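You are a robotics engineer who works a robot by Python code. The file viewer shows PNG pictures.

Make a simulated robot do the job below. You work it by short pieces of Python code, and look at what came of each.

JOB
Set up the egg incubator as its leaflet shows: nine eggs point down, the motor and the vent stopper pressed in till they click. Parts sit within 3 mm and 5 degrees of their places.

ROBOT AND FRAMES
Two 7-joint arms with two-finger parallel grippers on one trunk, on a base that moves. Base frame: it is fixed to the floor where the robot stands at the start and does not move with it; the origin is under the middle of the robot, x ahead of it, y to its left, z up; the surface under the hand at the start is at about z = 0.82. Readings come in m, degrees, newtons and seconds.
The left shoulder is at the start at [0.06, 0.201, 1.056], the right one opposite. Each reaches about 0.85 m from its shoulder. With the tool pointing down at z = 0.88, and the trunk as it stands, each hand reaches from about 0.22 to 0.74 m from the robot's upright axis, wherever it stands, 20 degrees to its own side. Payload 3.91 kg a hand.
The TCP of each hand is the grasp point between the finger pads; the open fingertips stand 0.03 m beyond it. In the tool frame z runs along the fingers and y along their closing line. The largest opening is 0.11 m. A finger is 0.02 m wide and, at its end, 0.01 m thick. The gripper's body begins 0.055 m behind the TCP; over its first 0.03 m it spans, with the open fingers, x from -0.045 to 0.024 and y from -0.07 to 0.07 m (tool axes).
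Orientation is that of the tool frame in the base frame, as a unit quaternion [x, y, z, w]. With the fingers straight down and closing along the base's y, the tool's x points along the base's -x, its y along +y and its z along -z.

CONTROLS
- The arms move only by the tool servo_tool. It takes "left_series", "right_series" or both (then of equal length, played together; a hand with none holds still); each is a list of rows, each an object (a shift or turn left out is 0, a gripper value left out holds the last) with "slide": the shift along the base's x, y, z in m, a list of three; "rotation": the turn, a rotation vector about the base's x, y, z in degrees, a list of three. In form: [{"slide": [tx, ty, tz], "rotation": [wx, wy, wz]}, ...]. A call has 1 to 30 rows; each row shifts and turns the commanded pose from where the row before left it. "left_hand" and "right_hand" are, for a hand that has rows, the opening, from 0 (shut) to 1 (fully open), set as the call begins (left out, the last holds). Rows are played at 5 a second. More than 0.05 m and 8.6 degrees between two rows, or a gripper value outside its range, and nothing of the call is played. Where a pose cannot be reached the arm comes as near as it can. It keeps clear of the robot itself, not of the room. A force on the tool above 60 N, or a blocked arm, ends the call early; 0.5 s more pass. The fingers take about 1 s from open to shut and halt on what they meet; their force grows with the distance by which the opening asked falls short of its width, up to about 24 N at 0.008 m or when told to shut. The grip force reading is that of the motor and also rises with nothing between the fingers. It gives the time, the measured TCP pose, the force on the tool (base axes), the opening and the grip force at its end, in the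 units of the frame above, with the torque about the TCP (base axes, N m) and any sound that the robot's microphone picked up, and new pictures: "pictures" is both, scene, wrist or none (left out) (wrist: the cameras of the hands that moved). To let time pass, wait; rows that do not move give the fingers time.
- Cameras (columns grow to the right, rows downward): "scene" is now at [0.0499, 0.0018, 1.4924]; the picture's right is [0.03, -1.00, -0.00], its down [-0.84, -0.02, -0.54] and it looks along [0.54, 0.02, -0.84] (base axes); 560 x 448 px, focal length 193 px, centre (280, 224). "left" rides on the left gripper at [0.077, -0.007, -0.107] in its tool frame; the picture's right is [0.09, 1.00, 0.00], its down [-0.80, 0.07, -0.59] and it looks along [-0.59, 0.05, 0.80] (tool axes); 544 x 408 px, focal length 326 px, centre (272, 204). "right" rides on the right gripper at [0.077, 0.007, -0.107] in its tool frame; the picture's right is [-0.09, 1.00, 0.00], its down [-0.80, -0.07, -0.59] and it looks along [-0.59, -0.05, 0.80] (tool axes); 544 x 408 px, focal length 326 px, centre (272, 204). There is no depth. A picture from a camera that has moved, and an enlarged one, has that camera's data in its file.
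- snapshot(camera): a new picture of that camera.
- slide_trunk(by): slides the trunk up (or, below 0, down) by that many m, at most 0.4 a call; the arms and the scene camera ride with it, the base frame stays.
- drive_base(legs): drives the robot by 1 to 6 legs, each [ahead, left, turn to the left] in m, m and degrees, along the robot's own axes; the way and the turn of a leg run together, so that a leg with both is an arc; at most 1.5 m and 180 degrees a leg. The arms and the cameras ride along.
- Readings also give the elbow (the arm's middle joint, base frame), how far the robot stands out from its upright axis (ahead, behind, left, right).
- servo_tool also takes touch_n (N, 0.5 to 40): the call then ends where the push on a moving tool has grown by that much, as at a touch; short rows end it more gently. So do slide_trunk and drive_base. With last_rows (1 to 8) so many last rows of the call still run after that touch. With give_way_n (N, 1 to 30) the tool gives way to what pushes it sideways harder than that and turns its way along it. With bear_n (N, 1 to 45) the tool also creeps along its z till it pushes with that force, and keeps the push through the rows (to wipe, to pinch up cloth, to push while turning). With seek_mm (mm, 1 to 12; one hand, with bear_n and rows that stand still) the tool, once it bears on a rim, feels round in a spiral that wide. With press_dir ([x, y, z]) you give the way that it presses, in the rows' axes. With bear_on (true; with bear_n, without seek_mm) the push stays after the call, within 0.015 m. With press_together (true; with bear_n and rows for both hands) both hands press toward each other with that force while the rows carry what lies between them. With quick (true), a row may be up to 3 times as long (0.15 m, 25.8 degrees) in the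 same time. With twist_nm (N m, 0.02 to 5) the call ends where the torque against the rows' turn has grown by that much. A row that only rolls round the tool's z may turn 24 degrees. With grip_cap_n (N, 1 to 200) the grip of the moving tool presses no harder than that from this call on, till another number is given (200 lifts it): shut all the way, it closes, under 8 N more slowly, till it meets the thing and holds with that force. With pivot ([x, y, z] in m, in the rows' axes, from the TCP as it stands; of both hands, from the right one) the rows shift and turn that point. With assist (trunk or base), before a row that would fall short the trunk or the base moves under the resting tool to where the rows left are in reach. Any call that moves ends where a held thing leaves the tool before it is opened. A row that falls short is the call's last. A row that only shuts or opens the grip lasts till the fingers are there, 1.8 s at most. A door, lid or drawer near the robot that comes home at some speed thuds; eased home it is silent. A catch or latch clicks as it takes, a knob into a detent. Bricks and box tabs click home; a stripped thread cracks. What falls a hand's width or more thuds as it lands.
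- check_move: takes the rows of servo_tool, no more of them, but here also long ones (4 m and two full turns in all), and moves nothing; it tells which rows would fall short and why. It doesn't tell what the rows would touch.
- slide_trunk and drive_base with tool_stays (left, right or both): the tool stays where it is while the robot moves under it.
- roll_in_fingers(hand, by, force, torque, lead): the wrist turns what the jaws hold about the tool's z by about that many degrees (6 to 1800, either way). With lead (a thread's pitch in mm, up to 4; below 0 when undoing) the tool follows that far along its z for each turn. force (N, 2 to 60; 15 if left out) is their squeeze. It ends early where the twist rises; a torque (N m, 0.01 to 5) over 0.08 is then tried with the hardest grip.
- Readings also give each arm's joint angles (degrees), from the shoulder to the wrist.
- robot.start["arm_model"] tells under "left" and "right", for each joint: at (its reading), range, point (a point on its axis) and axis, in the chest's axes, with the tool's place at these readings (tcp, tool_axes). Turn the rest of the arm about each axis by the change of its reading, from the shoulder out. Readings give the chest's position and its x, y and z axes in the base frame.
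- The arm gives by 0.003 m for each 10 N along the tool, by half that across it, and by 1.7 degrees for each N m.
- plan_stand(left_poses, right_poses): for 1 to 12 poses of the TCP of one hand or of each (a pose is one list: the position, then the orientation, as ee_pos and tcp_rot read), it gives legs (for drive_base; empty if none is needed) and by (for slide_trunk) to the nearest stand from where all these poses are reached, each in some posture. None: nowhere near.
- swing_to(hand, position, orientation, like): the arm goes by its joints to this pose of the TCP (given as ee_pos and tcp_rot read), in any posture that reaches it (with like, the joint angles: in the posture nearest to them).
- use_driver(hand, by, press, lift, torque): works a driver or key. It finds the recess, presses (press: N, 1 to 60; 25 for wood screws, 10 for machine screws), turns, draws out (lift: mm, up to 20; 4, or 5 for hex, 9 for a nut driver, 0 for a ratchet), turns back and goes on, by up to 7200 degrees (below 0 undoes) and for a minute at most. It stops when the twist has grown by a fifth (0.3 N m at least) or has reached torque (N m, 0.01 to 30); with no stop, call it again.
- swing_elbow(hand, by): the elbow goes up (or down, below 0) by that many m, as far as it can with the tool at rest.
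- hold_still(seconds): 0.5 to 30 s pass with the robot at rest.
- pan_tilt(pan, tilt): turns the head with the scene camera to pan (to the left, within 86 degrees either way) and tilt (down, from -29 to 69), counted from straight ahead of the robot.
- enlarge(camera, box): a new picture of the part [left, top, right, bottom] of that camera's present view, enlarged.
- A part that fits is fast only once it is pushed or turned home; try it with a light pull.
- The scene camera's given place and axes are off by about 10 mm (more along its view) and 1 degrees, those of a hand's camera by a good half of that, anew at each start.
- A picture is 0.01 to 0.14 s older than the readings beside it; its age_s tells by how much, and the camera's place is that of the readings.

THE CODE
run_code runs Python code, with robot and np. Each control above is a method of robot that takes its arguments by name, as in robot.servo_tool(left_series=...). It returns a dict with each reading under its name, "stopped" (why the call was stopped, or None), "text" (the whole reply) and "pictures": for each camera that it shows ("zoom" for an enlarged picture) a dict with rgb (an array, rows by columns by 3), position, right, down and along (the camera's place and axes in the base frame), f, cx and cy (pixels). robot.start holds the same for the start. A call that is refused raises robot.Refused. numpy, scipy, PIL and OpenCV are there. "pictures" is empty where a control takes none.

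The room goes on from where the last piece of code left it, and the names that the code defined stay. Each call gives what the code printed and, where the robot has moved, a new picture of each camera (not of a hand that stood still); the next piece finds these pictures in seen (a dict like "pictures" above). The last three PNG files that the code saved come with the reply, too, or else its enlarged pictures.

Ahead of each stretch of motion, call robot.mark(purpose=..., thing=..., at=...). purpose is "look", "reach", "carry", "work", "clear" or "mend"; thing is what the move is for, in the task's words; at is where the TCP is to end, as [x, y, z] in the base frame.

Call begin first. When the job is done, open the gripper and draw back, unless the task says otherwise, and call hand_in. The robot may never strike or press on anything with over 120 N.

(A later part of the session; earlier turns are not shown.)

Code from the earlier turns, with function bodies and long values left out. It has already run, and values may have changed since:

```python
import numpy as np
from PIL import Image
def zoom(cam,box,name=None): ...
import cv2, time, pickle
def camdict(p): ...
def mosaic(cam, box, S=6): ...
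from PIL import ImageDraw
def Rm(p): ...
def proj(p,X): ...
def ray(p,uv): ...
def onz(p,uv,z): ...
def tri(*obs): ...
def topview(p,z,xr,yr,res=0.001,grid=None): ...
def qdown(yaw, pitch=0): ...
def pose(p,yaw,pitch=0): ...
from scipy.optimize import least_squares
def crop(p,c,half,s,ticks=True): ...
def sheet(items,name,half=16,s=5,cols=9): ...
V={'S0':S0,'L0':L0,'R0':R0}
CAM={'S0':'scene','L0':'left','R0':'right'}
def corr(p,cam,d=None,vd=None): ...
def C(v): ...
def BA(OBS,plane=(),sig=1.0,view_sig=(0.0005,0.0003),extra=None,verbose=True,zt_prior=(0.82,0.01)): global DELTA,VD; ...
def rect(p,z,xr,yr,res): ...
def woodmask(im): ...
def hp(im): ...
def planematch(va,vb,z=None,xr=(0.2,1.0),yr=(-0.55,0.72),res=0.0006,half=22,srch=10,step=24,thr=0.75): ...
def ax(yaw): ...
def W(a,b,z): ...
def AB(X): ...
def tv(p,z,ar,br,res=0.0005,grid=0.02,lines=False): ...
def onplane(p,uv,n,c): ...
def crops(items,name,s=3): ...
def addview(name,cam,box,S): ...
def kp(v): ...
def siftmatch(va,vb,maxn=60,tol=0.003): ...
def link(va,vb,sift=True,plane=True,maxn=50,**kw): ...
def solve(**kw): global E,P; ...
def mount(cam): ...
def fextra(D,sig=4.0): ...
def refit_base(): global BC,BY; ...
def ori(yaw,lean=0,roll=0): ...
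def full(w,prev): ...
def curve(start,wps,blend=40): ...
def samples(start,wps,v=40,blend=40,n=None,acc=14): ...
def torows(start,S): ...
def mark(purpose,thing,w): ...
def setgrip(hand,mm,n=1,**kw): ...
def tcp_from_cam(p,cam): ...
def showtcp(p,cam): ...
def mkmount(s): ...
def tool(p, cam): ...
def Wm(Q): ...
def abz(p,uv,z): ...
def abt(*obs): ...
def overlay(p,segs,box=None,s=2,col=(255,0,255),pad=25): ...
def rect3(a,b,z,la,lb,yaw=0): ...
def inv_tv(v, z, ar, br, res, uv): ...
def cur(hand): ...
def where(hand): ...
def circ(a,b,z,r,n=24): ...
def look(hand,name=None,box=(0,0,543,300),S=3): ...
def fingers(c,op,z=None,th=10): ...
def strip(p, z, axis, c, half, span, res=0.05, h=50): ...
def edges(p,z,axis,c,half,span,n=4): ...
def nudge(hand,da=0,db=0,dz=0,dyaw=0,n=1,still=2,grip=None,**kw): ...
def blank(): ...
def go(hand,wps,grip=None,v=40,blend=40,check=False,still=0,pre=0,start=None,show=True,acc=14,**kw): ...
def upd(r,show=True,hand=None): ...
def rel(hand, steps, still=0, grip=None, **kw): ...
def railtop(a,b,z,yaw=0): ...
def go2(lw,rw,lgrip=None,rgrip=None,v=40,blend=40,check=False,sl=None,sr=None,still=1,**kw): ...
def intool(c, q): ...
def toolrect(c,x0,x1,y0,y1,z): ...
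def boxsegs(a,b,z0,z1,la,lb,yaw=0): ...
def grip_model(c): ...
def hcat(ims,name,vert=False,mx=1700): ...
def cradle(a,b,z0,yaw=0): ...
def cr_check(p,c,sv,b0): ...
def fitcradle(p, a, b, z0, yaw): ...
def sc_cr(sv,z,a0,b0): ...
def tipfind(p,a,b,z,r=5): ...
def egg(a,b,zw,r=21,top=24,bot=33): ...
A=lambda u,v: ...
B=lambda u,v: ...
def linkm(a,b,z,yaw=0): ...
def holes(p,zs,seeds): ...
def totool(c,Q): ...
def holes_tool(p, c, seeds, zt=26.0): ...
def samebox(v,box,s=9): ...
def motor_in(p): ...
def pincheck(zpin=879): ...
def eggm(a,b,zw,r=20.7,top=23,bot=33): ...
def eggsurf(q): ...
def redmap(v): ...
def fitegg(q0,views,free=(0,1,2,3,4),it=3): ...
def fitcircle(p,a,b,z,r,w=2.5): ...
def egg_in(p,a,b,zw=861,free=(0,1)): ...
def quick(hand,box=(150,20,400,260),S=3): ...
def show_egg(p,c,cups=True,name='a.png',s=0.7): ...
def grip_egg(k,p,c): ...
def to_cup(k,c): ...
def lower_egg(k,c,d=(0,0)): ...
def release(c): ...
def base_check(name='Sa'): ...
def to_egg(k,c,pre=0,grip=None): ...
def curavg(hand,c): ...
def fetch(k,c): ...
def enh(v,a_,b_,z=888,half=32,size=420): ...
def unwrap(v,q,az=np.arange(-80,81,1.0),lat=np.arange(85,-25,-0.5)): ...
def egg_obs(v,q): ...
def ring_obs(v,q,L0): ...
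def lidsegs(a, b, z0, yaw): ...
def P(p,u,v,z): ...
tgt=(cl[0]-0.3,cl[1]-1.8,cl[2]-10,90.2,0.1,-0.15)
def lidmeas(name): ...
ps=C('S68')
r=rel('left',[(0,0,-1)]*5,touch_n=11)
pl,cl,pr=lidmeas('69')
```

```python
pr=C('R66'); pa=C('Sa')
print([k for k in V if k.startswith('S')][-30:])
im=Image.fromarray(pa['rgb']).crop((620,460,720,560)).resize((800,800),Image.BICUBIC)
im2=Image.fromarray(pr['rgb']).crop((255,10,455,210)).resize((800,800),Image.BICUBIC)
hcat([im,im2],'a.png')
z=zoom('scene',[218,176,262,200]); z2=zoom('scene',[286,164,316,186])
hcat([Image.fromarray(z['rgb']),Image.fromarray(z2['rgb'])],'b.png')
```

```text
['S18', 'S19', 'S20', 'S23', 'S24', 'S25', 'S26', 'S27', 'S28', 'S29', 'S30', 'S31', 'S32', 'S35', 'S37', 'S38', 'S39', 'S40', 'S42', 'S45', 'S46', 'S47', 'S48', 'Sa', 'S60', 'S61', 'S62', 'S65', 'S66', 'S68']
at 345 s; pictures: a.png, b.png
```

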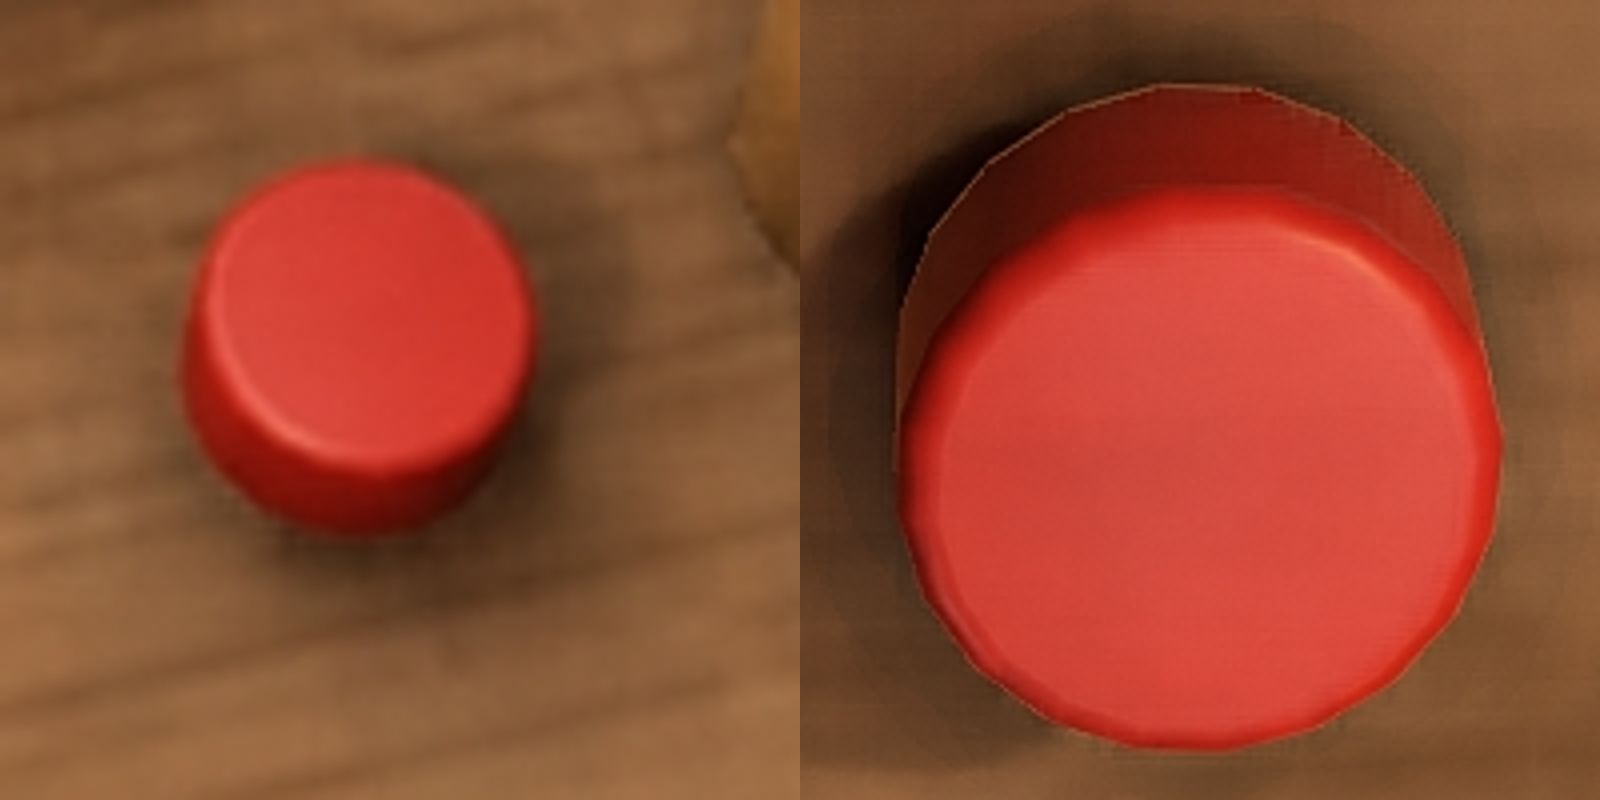

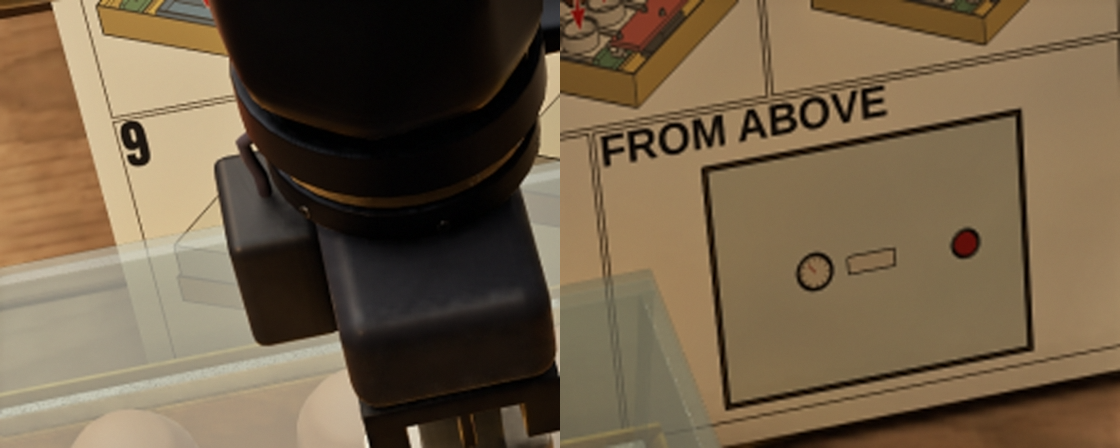

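```python
def cyl(q):
    a,b,z0,z1,r=q[:5]; return np.vstack([circ(a,b,z0,r,48),circ(a,b,z1-1,r,48),circ(a,b,z1,r-1,48)])
def redsil(p,ctr,rad):
    uv=proj(p,Wm(ctr))[0]; k=int(rad*p['f']/np.linalg.norm(Wm(ctr)[0]-p['position'])/1e3)
    x0,y0=max(0,int(uv[0])-k),max(0,int(uv[1])-k); im=p['rgb'][y0:y0+2*k,x0:x0+2*k].astype(np.float32)+6
    up=4; im=cv2.resize(im,None,fx=up,fy=up,interpolation=cv2.INTER_CUBIC)
    m=(im[...,0]/(im[...,1]+1e-3)>2.15).astype(np.uint8); m=cv2.morphologyEx(m,cv2.MORPH_OPEN,np.ones((9,9),np.uint8))
    n,l,st,ce=cv2.connectedComponentsWithStats(m); j=1+st[1:,4].argmax(); yy,xx=np.nonzero(l==j)
    return np.c_[(xx+0.5)/up+x0,(yy+0.5)/up+y0]
DD=np.array([[np.cos(t),np.sin(t)] for t in np.linspace(0,2*np.pi,36,endpoint=False)])
def fitcyl(q0,ps_,free):
    q=np.array(q0,float); obs=[(p,(redsil(p,(q[0],q[1],(q[2]+q[3])/2),24)@DD.T).max(0),p['f']/np.linalg.norm(Wm((q[0],q[1],q[3]))[0]-p['position'])/1e3) for p in ps_]
    def f(x):
        qq=q.copy(); qq[list(free)]=x; return np.concatenate([((proj(p,Wm(cyl(qq)))@DD.T).max(0)-v)/s for p,v,s in obs])
    o=least_squares(f,q[list(free)],loss='soft_l1',f_scale=0.2,diff_step=1e-5); q[list(free)]=o.x; return q,np.median(np.abs(o.fun))
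for vs in (['Sa','R66'],['Sa','R60'],['S48','R69']):
    print(vs,fitcyl((161,-170,826,838,13),[C(v) for v in vs],(0,1,2,3,4)))
for z1 in (834,838,842,846):
    print(z1,fitcyl((161,-170,z1-12,z1,13),[C('Sa')],(0,1,2,4))[0].round(1),fitcyl((161,-170,z1-12,z1,13),[C('R66')],(0,1,2,4))[0].round(1))
```

```text
['Sa', 'R66'] (array([ 161.7089, -174.4438,  826.429 ,  841.061 ,   12.5659]), np.float64(0.274284290144788))
['Sa', 'R60'] (array([ 161.5522, -175.0042,  827.3576,  840.2948,   12.6832]), np.float64(0.1269645637152249))
['S48', 'R69'] (array([ 161.7449, -174.2615,  826.1379,  840.7145,   12.5738]), np.float64(0.3414628954988158))
834 [ 163.3 -172.6  820.9  834.    13. ] [ 161.6 -171.   821.5  834.    13. ]
838 [ 162.2 -174.2  825.   838.    12.9] [ 161.7 -172.8  825.7  838.    12.8]
842 [ 161.2 -175.7  829.1  842.    12.8] [ 161.8 -174.6  830.   842.    12.5]
846 [ 160.1 -177.3  833.1  846.    12.7] [ 161.9 -176.4  834.2  846.    12.3]
at 345 s; pictures: none, as the robot has not moved
```

```python
pr=C('R60'); cr=tool(pr,'right'); 
# finger profile rectified on tool plane x=+10 (mm): columns y, rows z
ys=np.arange(-60,60,0.12); zs=np.arange(-60,36,0.12); Y,Z=np.meshgrid(ys,zs)
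Q=intool(cr,np.c_[np.full(Y.size,9.0),Y.ravel(),Z.ravel()]); uv=proj(pr,Wm(Q)).astype(np.float32)-0.5
I=Image.fromarray(cv2.remap(pr['rgb'],uv[:,0].reshape(Y.shape),uv[:,1].reshape(Y.shape),cv2.INTER_CUBIC)); d=ImageDraw.Draw(I)
for y in range(-60,60,10):
    d.text(((y+60)/0.12+2,2),str(y),fill=(0,255,255))
    for z in range(-60,36,10): u,v=(y+60)/0.12,(z+60)/0.12; d.line([u-3,v,u+3,v],fill=(0,255,255)); d.line([u,v-3,u,v+3],fill=(0,255,255))
for z in range(-60,36,10): d.text((2,(z+60)/0.12),str(z),fill=(0,255,255))
hcat([I],'a.png')
for k in V:
    if CAM[k] in('scene','right') and k!='tmp':
        try:
            p=C(k); uv=proj(p,Wm((214,-168,880)))[0]; H,Wd=p['rgb'].shape[:2]
            if 20<uv[0]<Wd-20 and 20<uv[1]<H-20: print(k,end=' ')
        except Exception as e: pass
```

```text
S0 R0 S1 S2 S3 S7 S10 S16 S17 S18 S20 S23 S29 S32 S38 S39 S40 S42 S45 S46 S47 S48 R60
at 345 s; pictures: a.png
```

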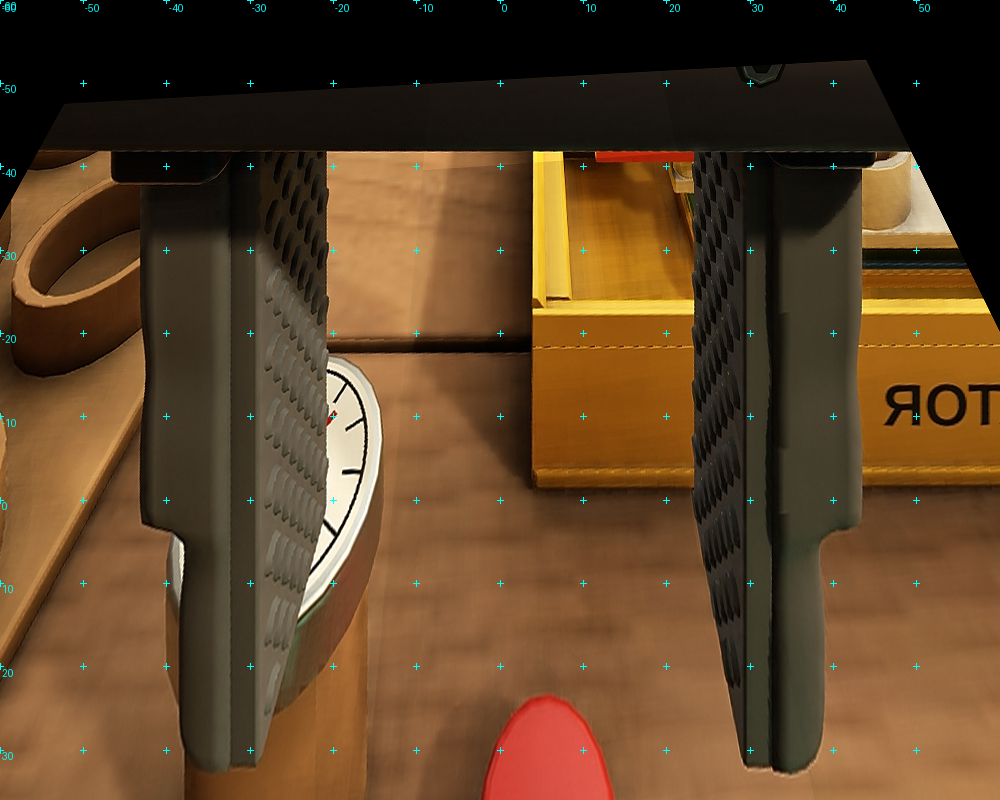

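```python
def crop_at(v,ctr,half,size=520):
    p=C(v); uv=proj(p,Wm(ctr))[0]; s=half*p['f']/np.linalg.norm(Wm(ctr)[0]-p['position'])/1e3
    box=(int(uv[0]-s),int(uv[1]-s),int(uv[0]+s),int(uv[1]+s)); return p,box,size/(box[2]-box[0])
def therm(a,b,zt=887,zd=875,zh=872,rd=20,rh=16.5): return [circ(a,b,zt,rd),circ(a,b,zd,rd),circ(a,b,818,rh)]
ims=[]
for v in ('S48','S47','R60','R0','S0','S2'):
    p,box,s=crop_at(v,(214,-168,860),50); ims.append(overlay(p,therm(214,-168),box=box,s=s)); print(v,(AB(p['position'])*1e3).round(0),box,round(s,2))
hcat(ims[:3],'a.png'); hcat(ims[3:],'b.png')
```

```text
S48 [ -12. -424. 1480.] (1329, 492, 1493, 656) 3.17
S47 [ -10. -424. 1481.] (367, 372, 531, 536) 3.17
R60 [ 165. -267. 1042.] (210, 256, 670, 715) 1.13
R0 [ 405. -184. 1170.] (1334, -19, 1602, 249) 1.94
S0 [ 231. -485. 1481.] (1077, 876, 1243, 1042) 3.13
S2 [ 124. -423. 1480.] (1178, 931, 1349, 1102) 3.04
at 345 s; pictures: a.png, b.png
```

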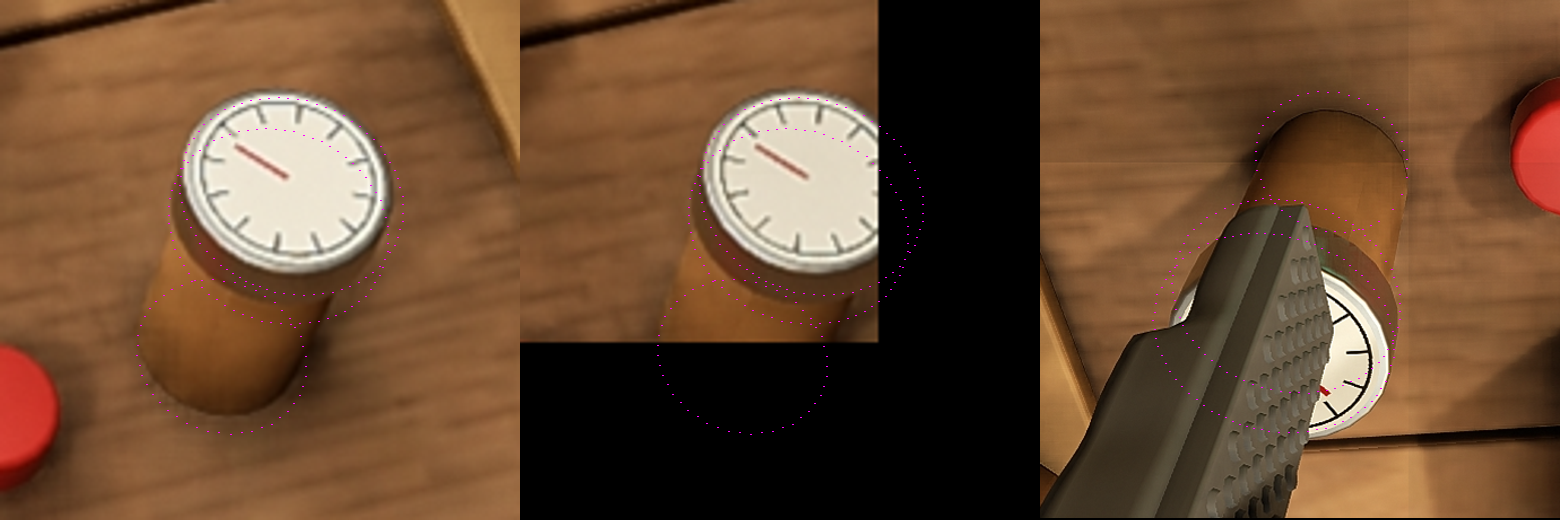

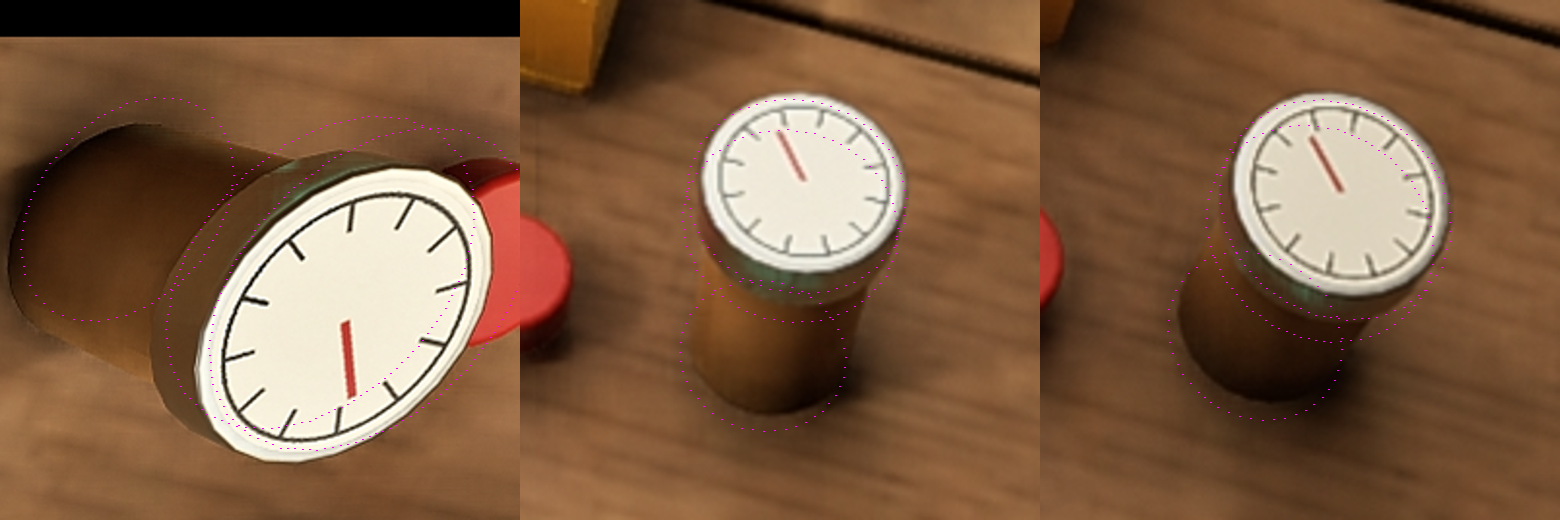

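```python
def px(v,u,w):
    p,box,s=crop_at(v,(214,-168,860),50); return p,(box[0]+u/s,box[1]+w/s)
base_=[px('S48',288,177),px('R0',345,322),px('S0',804-520,180),px('S2',1341-1040,191)]
tip_=[px('S48',235,146),px('R0',351,397),px('S0',779-520,130),px('S2',1312-1040,137)]
b_,e=abt(*base_); t_,e2=abt(*tip_); print(b_,e,t_,e2,'bearing',np.degrees(np.arctan2(t_[1]-b_[1],t_[0]-b_[0])))
for (p,u),(p2,u2) in zip(base_,tip_):
    x,y=abz(p,u,b_[2]),abz(p2,u2,b_[2]); print(x.round(1),np.degrees(np.arctan2(y[1]-x[1],y[0]-x[0])).round(1))
ims=[]
for v in ('S48','R60','R0'):
    p,box,s=crop_at(v,(214,-168,860),50); ims.append(overlay(p,therm(b_[0],b_[1],b_[2]-1,b_[2]-13,rd=19.5,rh=15.5),box=box,s=s))
hcat(ims,'a.png')
z2=zoom('scene',[290,172,304,183]); 
best=[]
for k in V:
    if k!='tmp' and CAM[k] in('left','right','scene'):
        try:
            p=C(k); X=Wm((235,185,875)); uv=proj(p,X)[0]; H,Wd=p['rgb'].shape[:2]
            if 20<uv[0]<Wd-20 and 20<uv[1]<H-20 and (X[0]-p['position'])@np.array(p['along'])>0: best.append((round(p['f']/np.linalg.norm(X[0]-p['position'])/1e3,1),k))
        except Exception as e: pass
print(sorted(best)[::-1][:15])
hcat([Image.fromarray(z2['rgb'])],'b.png')
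```

```text
[ 214.8 -164.5  886.9] [0.15 0.1  0.08 0.12] [ 208.  -156.   886.8] [0.11 0.11 0.32 0.17] bearing 128.65980825409014
[ 214.9 -164.4  886.9] 130.0
[ 214.9 -164.6  886.9] 127.8
[ 214.7 -164.5  886.9] 128.0
[ 214.6 -164.5  886.9] 127.6
[(np.float64(3.7), 'R3'), (np.float64(2.6), 'L17'), (np.float64(2.3), 'R1'), (np.float64(1.7), 'L0'), (np.float64(1.3), 'Sa'), (np.float64(1.3), 'S7'), (np.float64(1.3), 'S68'), (np.float64(1.3), 'S66'), (np.float64(1.3), 'S60'), (np.float64(1.3), 'S48'), (np.float64(1.3), 'S47'), (np.float64(1.3), 'S46'), (np.float64(1.3), 'S45'), (np.float64(1.3), 'S42'), (np.float64(1.3), 'S40')]
at 345 s; pictures: a.png, b.png
```

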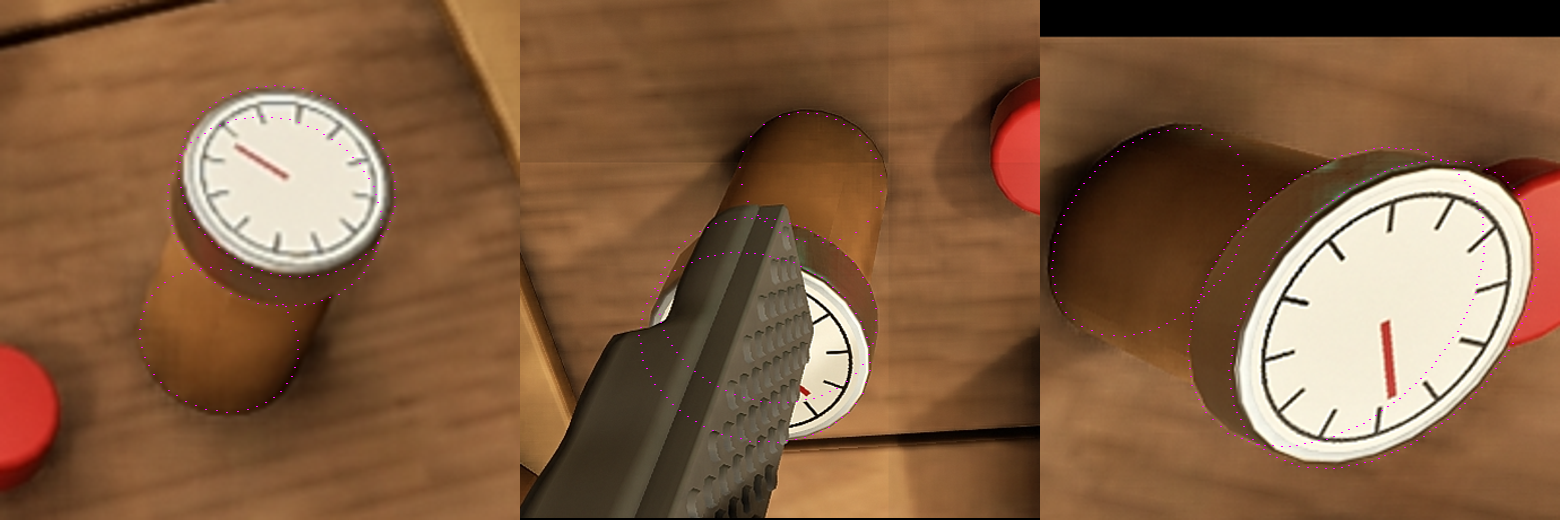

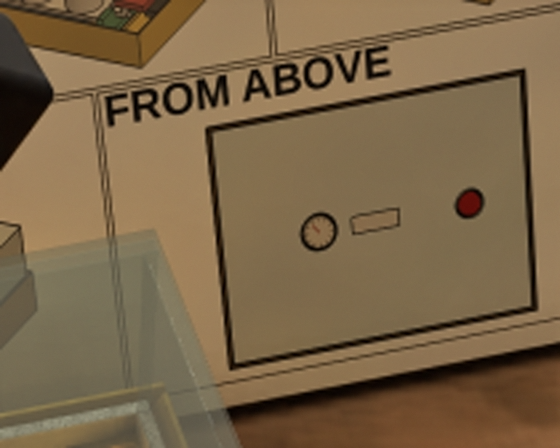

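```python
ims=[]
for v in ('R3','L17','R1'):
    p,box,s=crop_at(v,(230,185,875),85,size=560); ims.append(Image.fromarray(p['rgb']).crop(box).resize((560,560),Image.BICUBIC)); print(v,box)
hcat(ims,'a.png')
```

```text
R3 (22, 480, 637, 1095)
L17 (145, 622, 588, 1066)
R1 (647, 601, 1032, 986)
at 345 s; pictures: a.png
```

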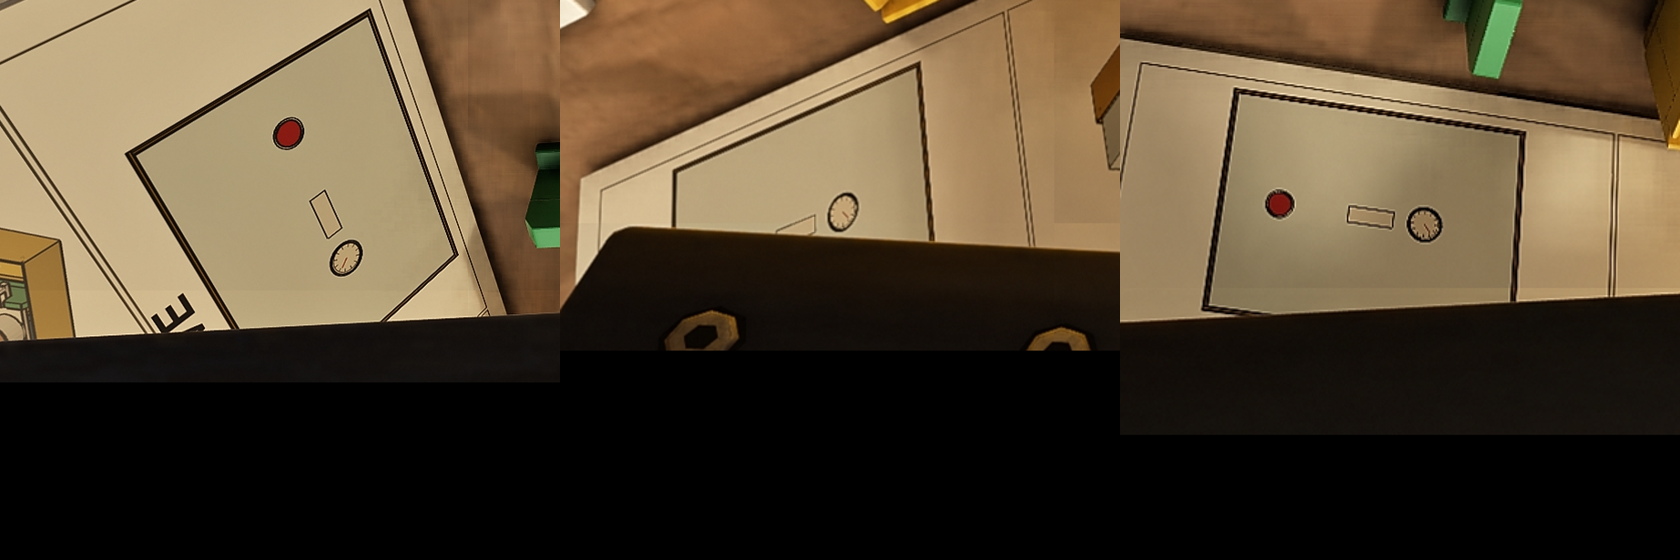

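```python
def inter(p1,p2,p3,p4):
    l1=np.cross([*p1,1],[*p2,1]); l2=np.cross([*p3,1],[*p4,1]); x=np.cross(l1,l2); return x[:2]/x[2]
s=560/615; o=np.array([22,480])
NR,FR,NL=np.array([371,9.]),np.array([125.5,153.5]),np.array([458,255.]); FL=inter(FR,(236,329),NL,(385,321))
src=np.float32([o+q/s for q in (NR,FR,FL,NL)]); k=4
dst=np.float32([[331*k,246*k],[331*k,0],[0,0],[0,246*k]])
Hh=cv2.getPerspectiveTransform(src,dst); im=cv2.warpPerspective(V['R3']['rgb'],Hh,(331*k,246*k),flags=cv2.INTER_CUBIC)
I=Image.fromarray(im); J=I.crop((int((165.5-62-30)*k),int((123-30)*k),int((165.5-62+30)*k),int((123+30)*k))).resize((720,720),Image.BICUBIC)
ps=C('S48'); T=tv(ps,0.8869,(0.2148-0.03,0.2148+0.03),(-0.1645-0.03,-0.1645+0.03),res=0.06/720,grid=0.5)
hcat([J,T],'a.png')
```

```text
at 345 s; pictures: a.png
```

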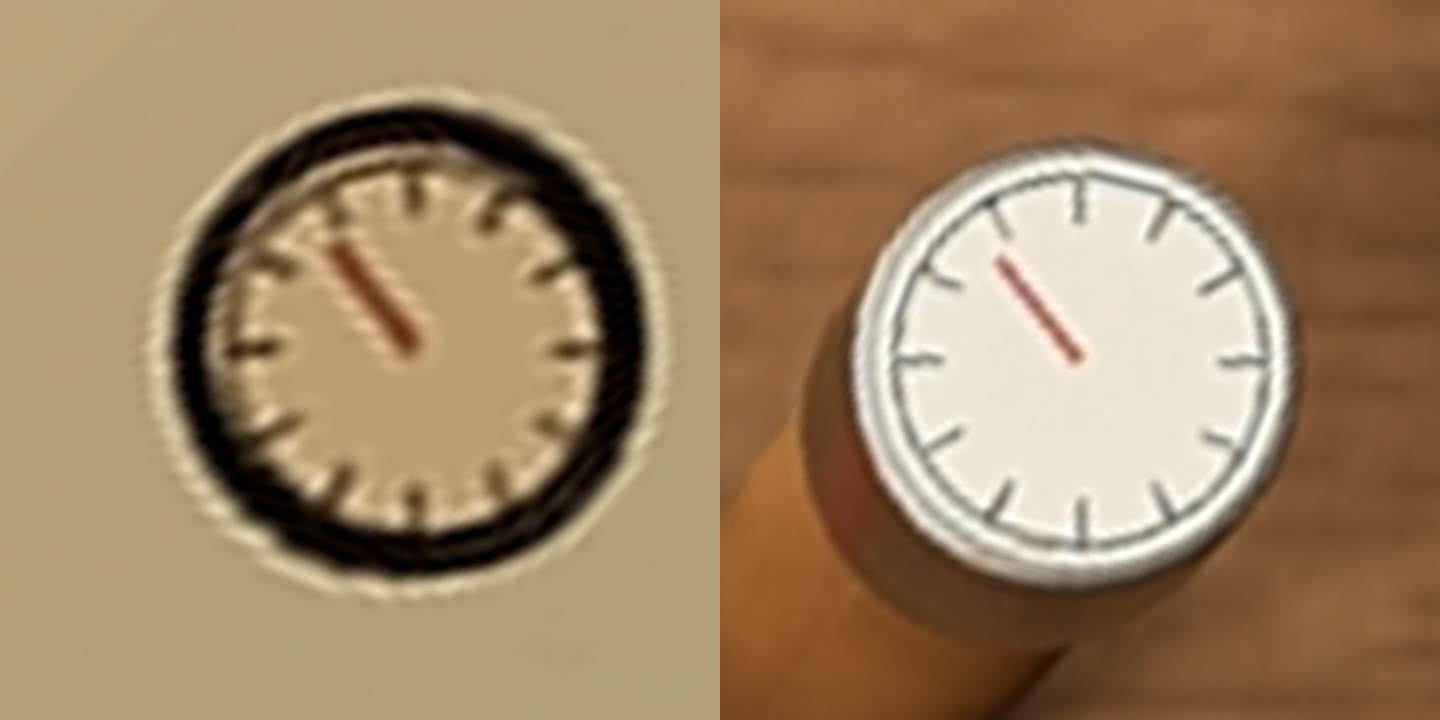

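```python
cl=curavg('left',cur('left')); cr=curavg('right',cur('right'))
mark('clear','lid',(-320,-60,1015))
r=setgrip('left',40,1); print(r.get('heard'))
cl=curavg('left',cur('left'))
lw=[(cl[0],cl[1],1018,90,0,0),(-320,-60,1015,90,0,0)]
rw=[(161.2,-174.5,926,0,0,0)]
print(samples(cl,lw,40,22)[:6,:3].round(0))
go2(lw,rw,sl=cl,sr=cr,v=40,blend=22,check=True)
r=go2(lw,rw,sl=cl,sr=cr,v=40,blend=22,rgrip=31,grip_cap_n=200); print(r.get('heard'))
pr,cr=look('right','R70',box=(150,40,400,270),S=4)
addview('S70','scene',[200,170,340,280],6); ps=C('S70'); print('motor pin',tipfind(ps,132.3,0.2,879,3))
segs=[circ(161.7,-174.5,840,12.7),circ(161.7,-174.5,827,12.7)]+therm(214.8,-164.5,886,874,rd=19.5,rh=15.5)+fingers(cr,31,840)+fingers(cr,31,887,th=15)
hcat([overlay(pr,segs,box=(0,0,1000,920),s=1)],'a.png')
hcat([overlay(ps,lidsegs(0,0.6,861,0),box=(0,0,840,660),s=1.8)],'b.png')
```

```text
left ab [  0.9  -1.1 965.5] ypr [90.4 -0.1 -0.1] open 0.0397 gf 0.1 Fabz [ 0.1 -0.1 -1.7] Tabz [0.   0.   0.03] q [-32  35 -20  97 -10  55 126]
t 346.2 stopped None 
None
[[   1.   -1.  975.]
 [   1.   -1.  998.]
 [ -24.   -6. 1018.]
 [ -63.  -13. 1017.]
 [-101.  -20. 1017.]
 [-140.  -27. 1017.]]
12 every row is in reach
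left ab [-320.   -59.9 1015.3] ypr [89.8  0.  -0.4] open 0.0397 gf 0.0 Fabz [ 0.1 -0.8 -0.6] Tabz [-0.    0.01  0.01] q [-11   0 -38 111 -20  60  87]
right ab [ 160.3 -175.2  926.2] ypr [-0.1  0.   0. ] open 0.0315 gf 0.1 Fabz [-0.2 -0.1  0.7] Tabz [ 0.01  0.   -0.01] q [-31  27  -8 122 -23  41  27]
t 349.4 stopped None 
None
right at [ 160.13 -175.65  924.69   -0.14    0.05   -0.18]
motor pin [132.    0.2 879. ]
at 349 s; pictures: scene, right, left, a.png, b.png
```

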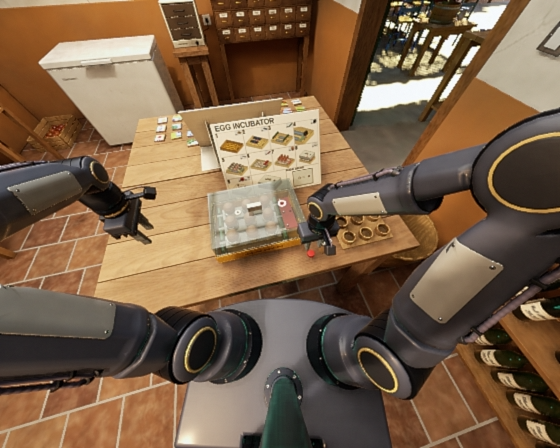

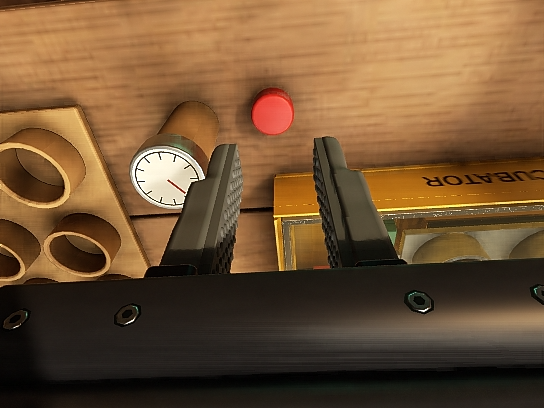

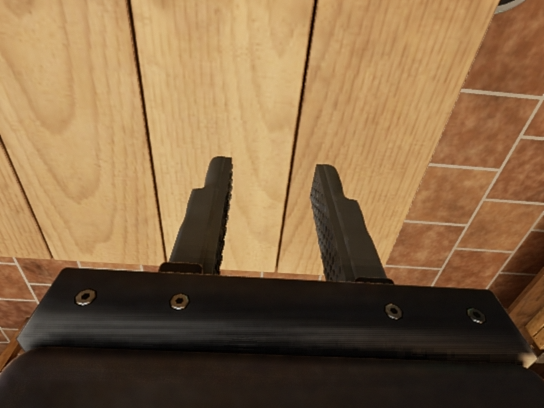

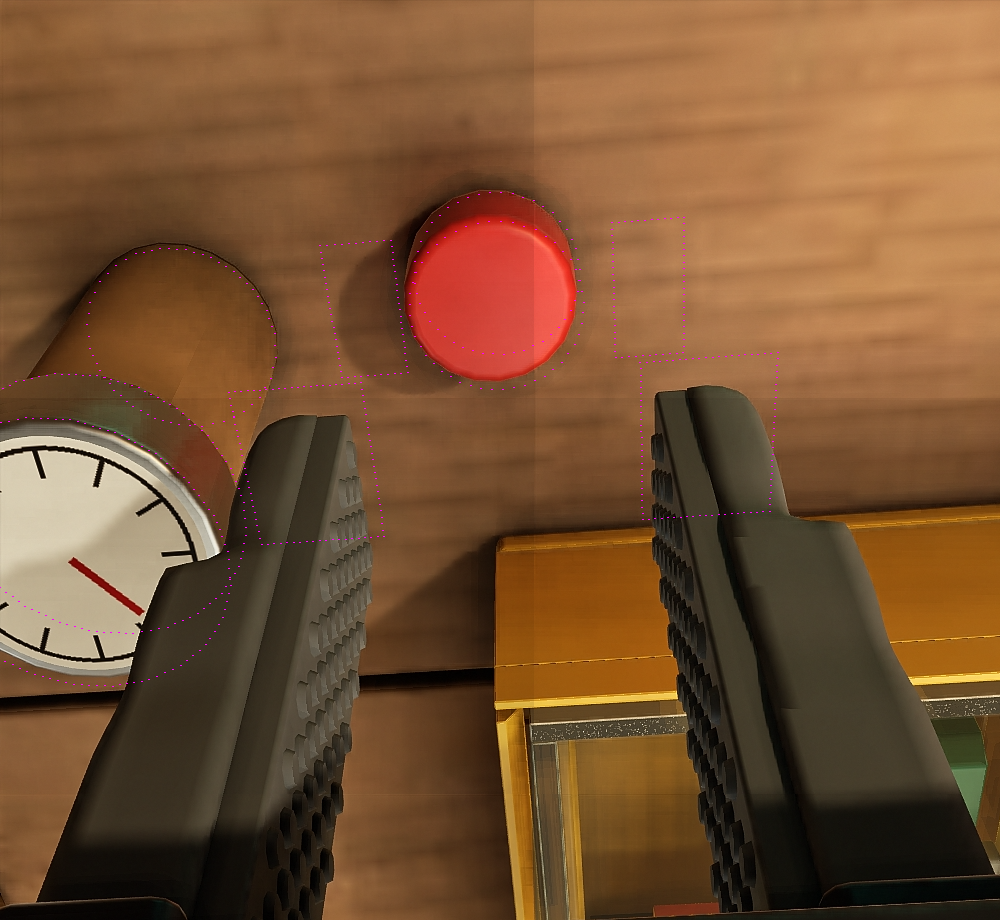

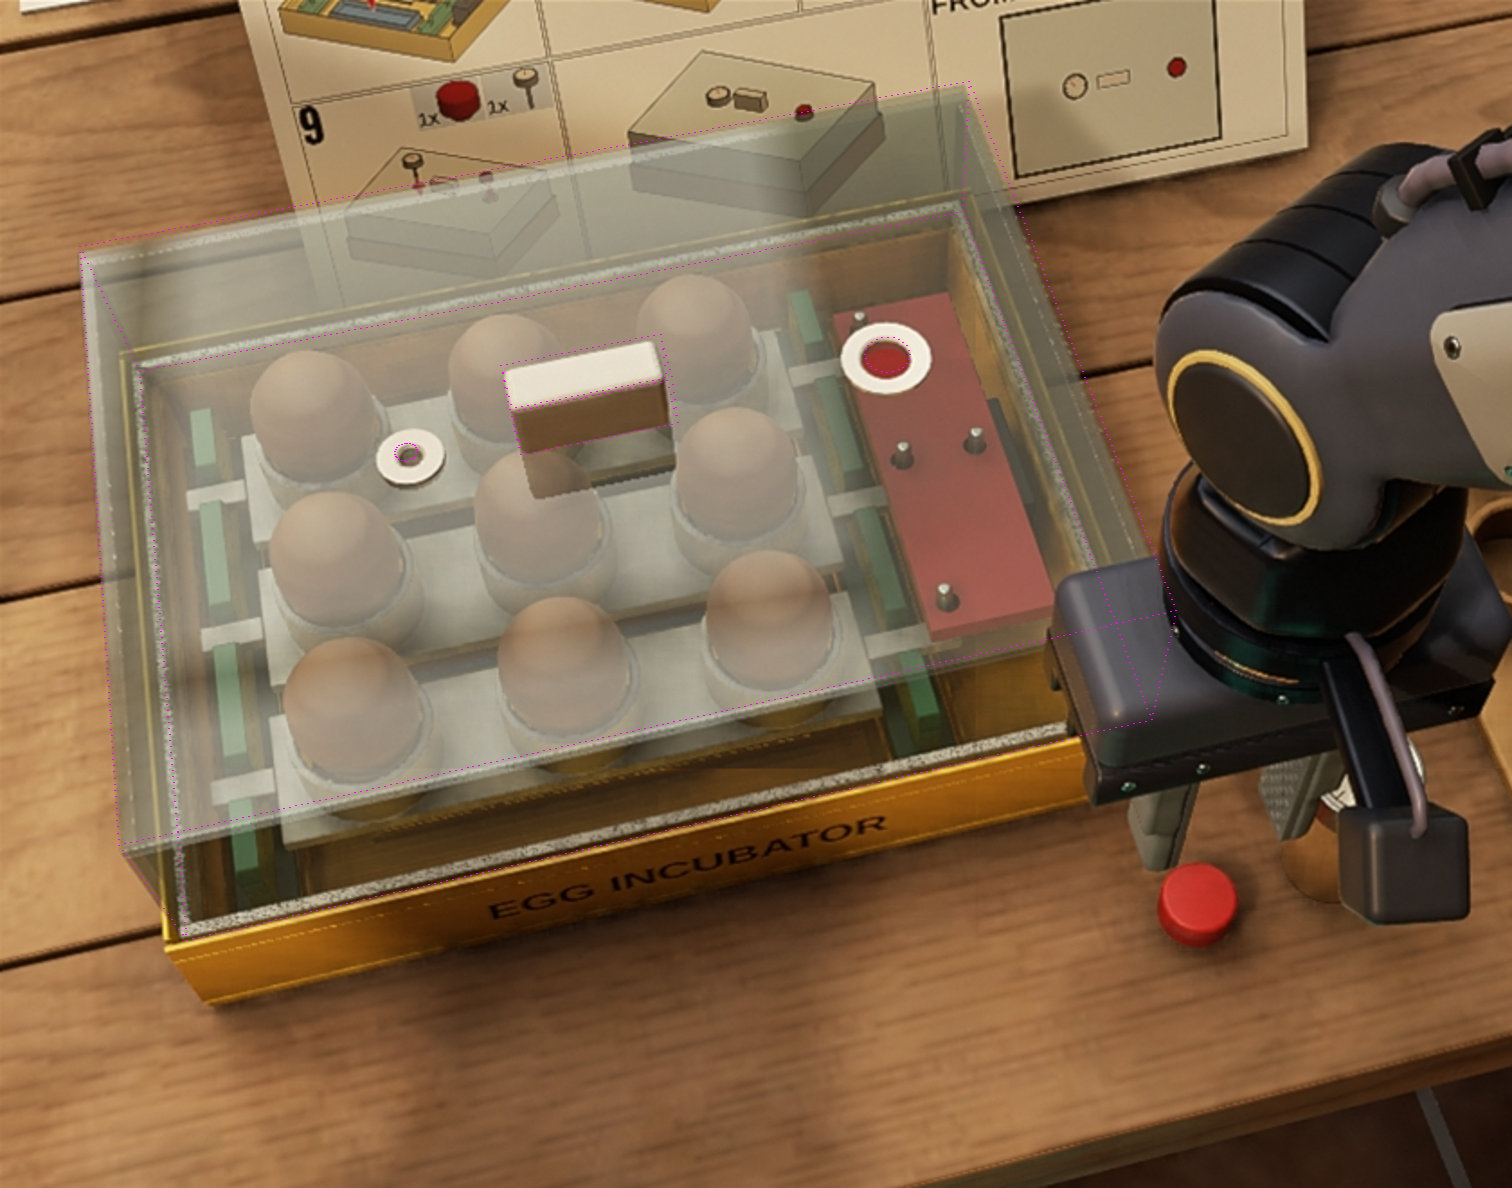

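```python
q,e=fitcyl((161.7,-174.5,827,840,12.7),[pr],(0,1,2,4)); print(q.round(1),e)
q2,e=fitcyl((161.7,-174.5,827,840,12.7),[pr,C('R66'),ps],(0,1,2,3,4)); print(q2.round(1),e)
print('dial ctr',abz(pr,(70.5,561),886.9).round(1))
d=np.array([q[0]-0.7-cr[0],q[1]-cr[1]]); print(d)
mark('reach','vent stopper',(161.7,-174.5,860.5))
D=np.mean([cr[2],926.2])-868
r=rel('right',[(d[0],d[1],-5),(0,0,-11),(0,0,-14),(0,0,-13),(0,0,-9),(0,0,-(D-52))],still=1); print(r.get('heard'))
pr,cr=look('right','R71',box=(150,40,400,270),S=4)
q,e=fitcyl((161.7,-174.5,827,840,12.7),[pr],(0,1,2,3,4)); print(q.round(1),e)
q2,e=fitcyl((161.7,-174.5,827,840,12.7),[pr,C('R70')],(0,1,2,3,4)); print(q2.round(1),e)
segs=[circ(161.7,-174.5,840,12.7),circ(161.7,-174.5,827,12.7)]+therm(214.8,-164.5,886,874,rd=19.5,rh=15.5)+fingers(cr,31,840)
hcat([overlay(pr,segs,box=(0,0,1000,920),s=1)],'a.png')
```

```text
[ 162.5 -175.3  827.9  840.    12.5] 0.0390684693172009
[ 162.2 -174.3  825.8  839.    12.8] 0.33308219082123913
dial ctr [ 214.5 -165.1  886.9]
[1.7116 0.3934]
right ab [ 162.1 -176.1  868.9] ypr [-0.1  0.1 -0.1] open 0.0315 gf 0.0 Fabz [-0.1 -0.  -0.4] Tabz [ 0.02 -0.04  0.02] q [-30  36 -10 124 -26  30  29]
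t 351.3 stopped None 
None
right at [ 162.55 -176.64  868.75   -0.08    0.02   -0.16]
[ 162.2 -182.2  841.   852.5   11.2] 0.038605239821864146
[ 162.6 -175.3  827.8  840.1   12.5] 0.06070160905873638
at 351 s; pictures: scene, right, a.png
```

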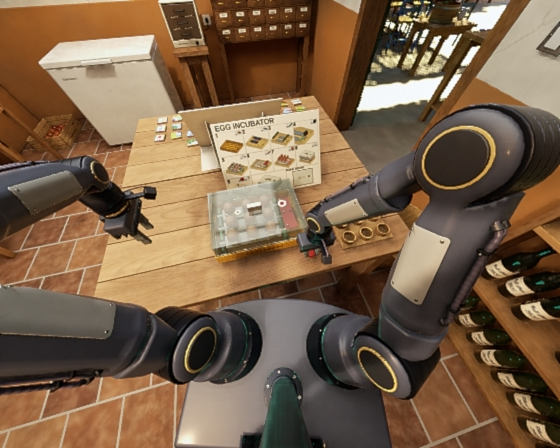

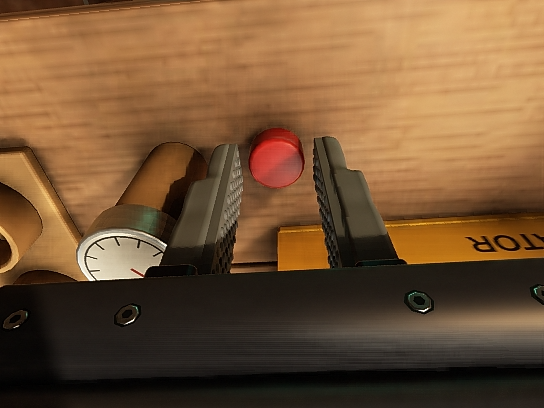

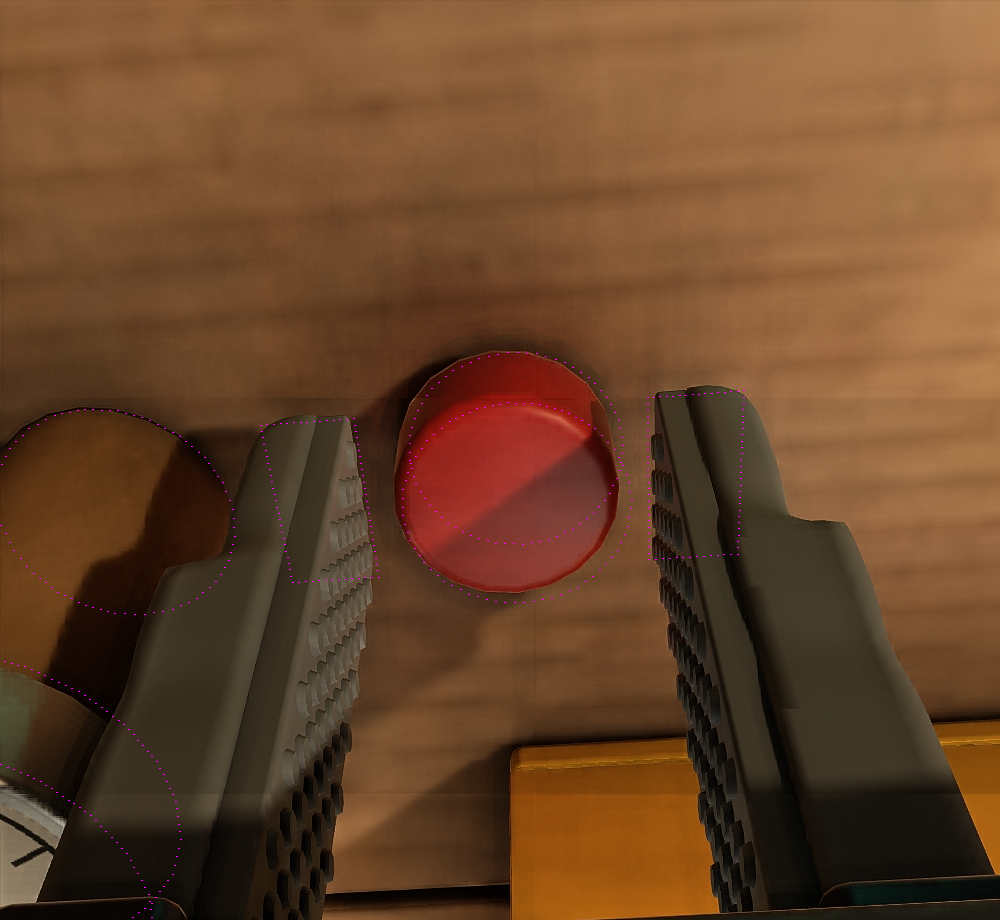

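```python
r=rel('right',[(0,1.1,-4),(0,0,-2.8)],still=1)
pr,cr=look('right','R72',box=(150,40,400,270),S=4)
q,e=fitcyl((162.6,-175.3,827.8,840.1,12.5),[pr],(0,1,2,3)); print(q.round(1),e,'in tool',totool(cr,np.array([[q[0],q[1],q[2]],[q[0],q[1],q[3]]])).round(1))
r=setgrip('right',0,1,grip_cap_n=200)
pr,cr=look('right','R73',box=(150,40,400,270),S=4)
q,e=fitcyl((162.6,-175.3,827.8,840.1,12.5),[pr],(0,1,2,3)); print(q.round(1),e,'in tool',totool(cr,np.array([[q[0],q[1],q[2]],[q[0],q[1],q[3]]])).round(1))
hcat([Image.fromarray(V['R72']['rgb']).crop((250,250,800,750)),Image.fromarray(pr['rgb']).crop((250,250,800,750))],'a.png')
```

```text
right ab [ 162.9 -175.5  862.7] ypr [0. 0. 0.] open 0.0315 gf 0.0 Fabz [-0.   0.1 -0.4] Tabz [-0.01  0.02 -0.04] q [-30  38 -11 124 -26  28  29]
t 351.9 stopped None 
right at [ 162.09 -173.86  862.23    0.06   -0.07   -0.17]
[ 162.4 -173.7  826.2  838.8   12.5] 0.0320733373063246 in tool [[-0.2 -0.2 36. ]
 [-0.2 -0.3 23.4]]
right ab [ 163.3 -175.7  862.2] ypr [-0.1  0.1 -0.1] open 0.0233 gf 23.6 Fabz [ 0.1  0.  -0. ] Tabz [-0.03  0.   -0.01] q [-30  38 -11 124 -27  28  29]
t 352.7 stopped None 
right at [ 162.51 -174.09  861.76    0.04   -0.13   -0.2 ]
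[ 162.3 -173.5  825.7  838.6   12.5] 0.046575969740435506 in tool [[-0.6  0.3 36.1]
 [-0.6  0.3 23.1]]
at 353 s; pictures: scene, right, a.png
```

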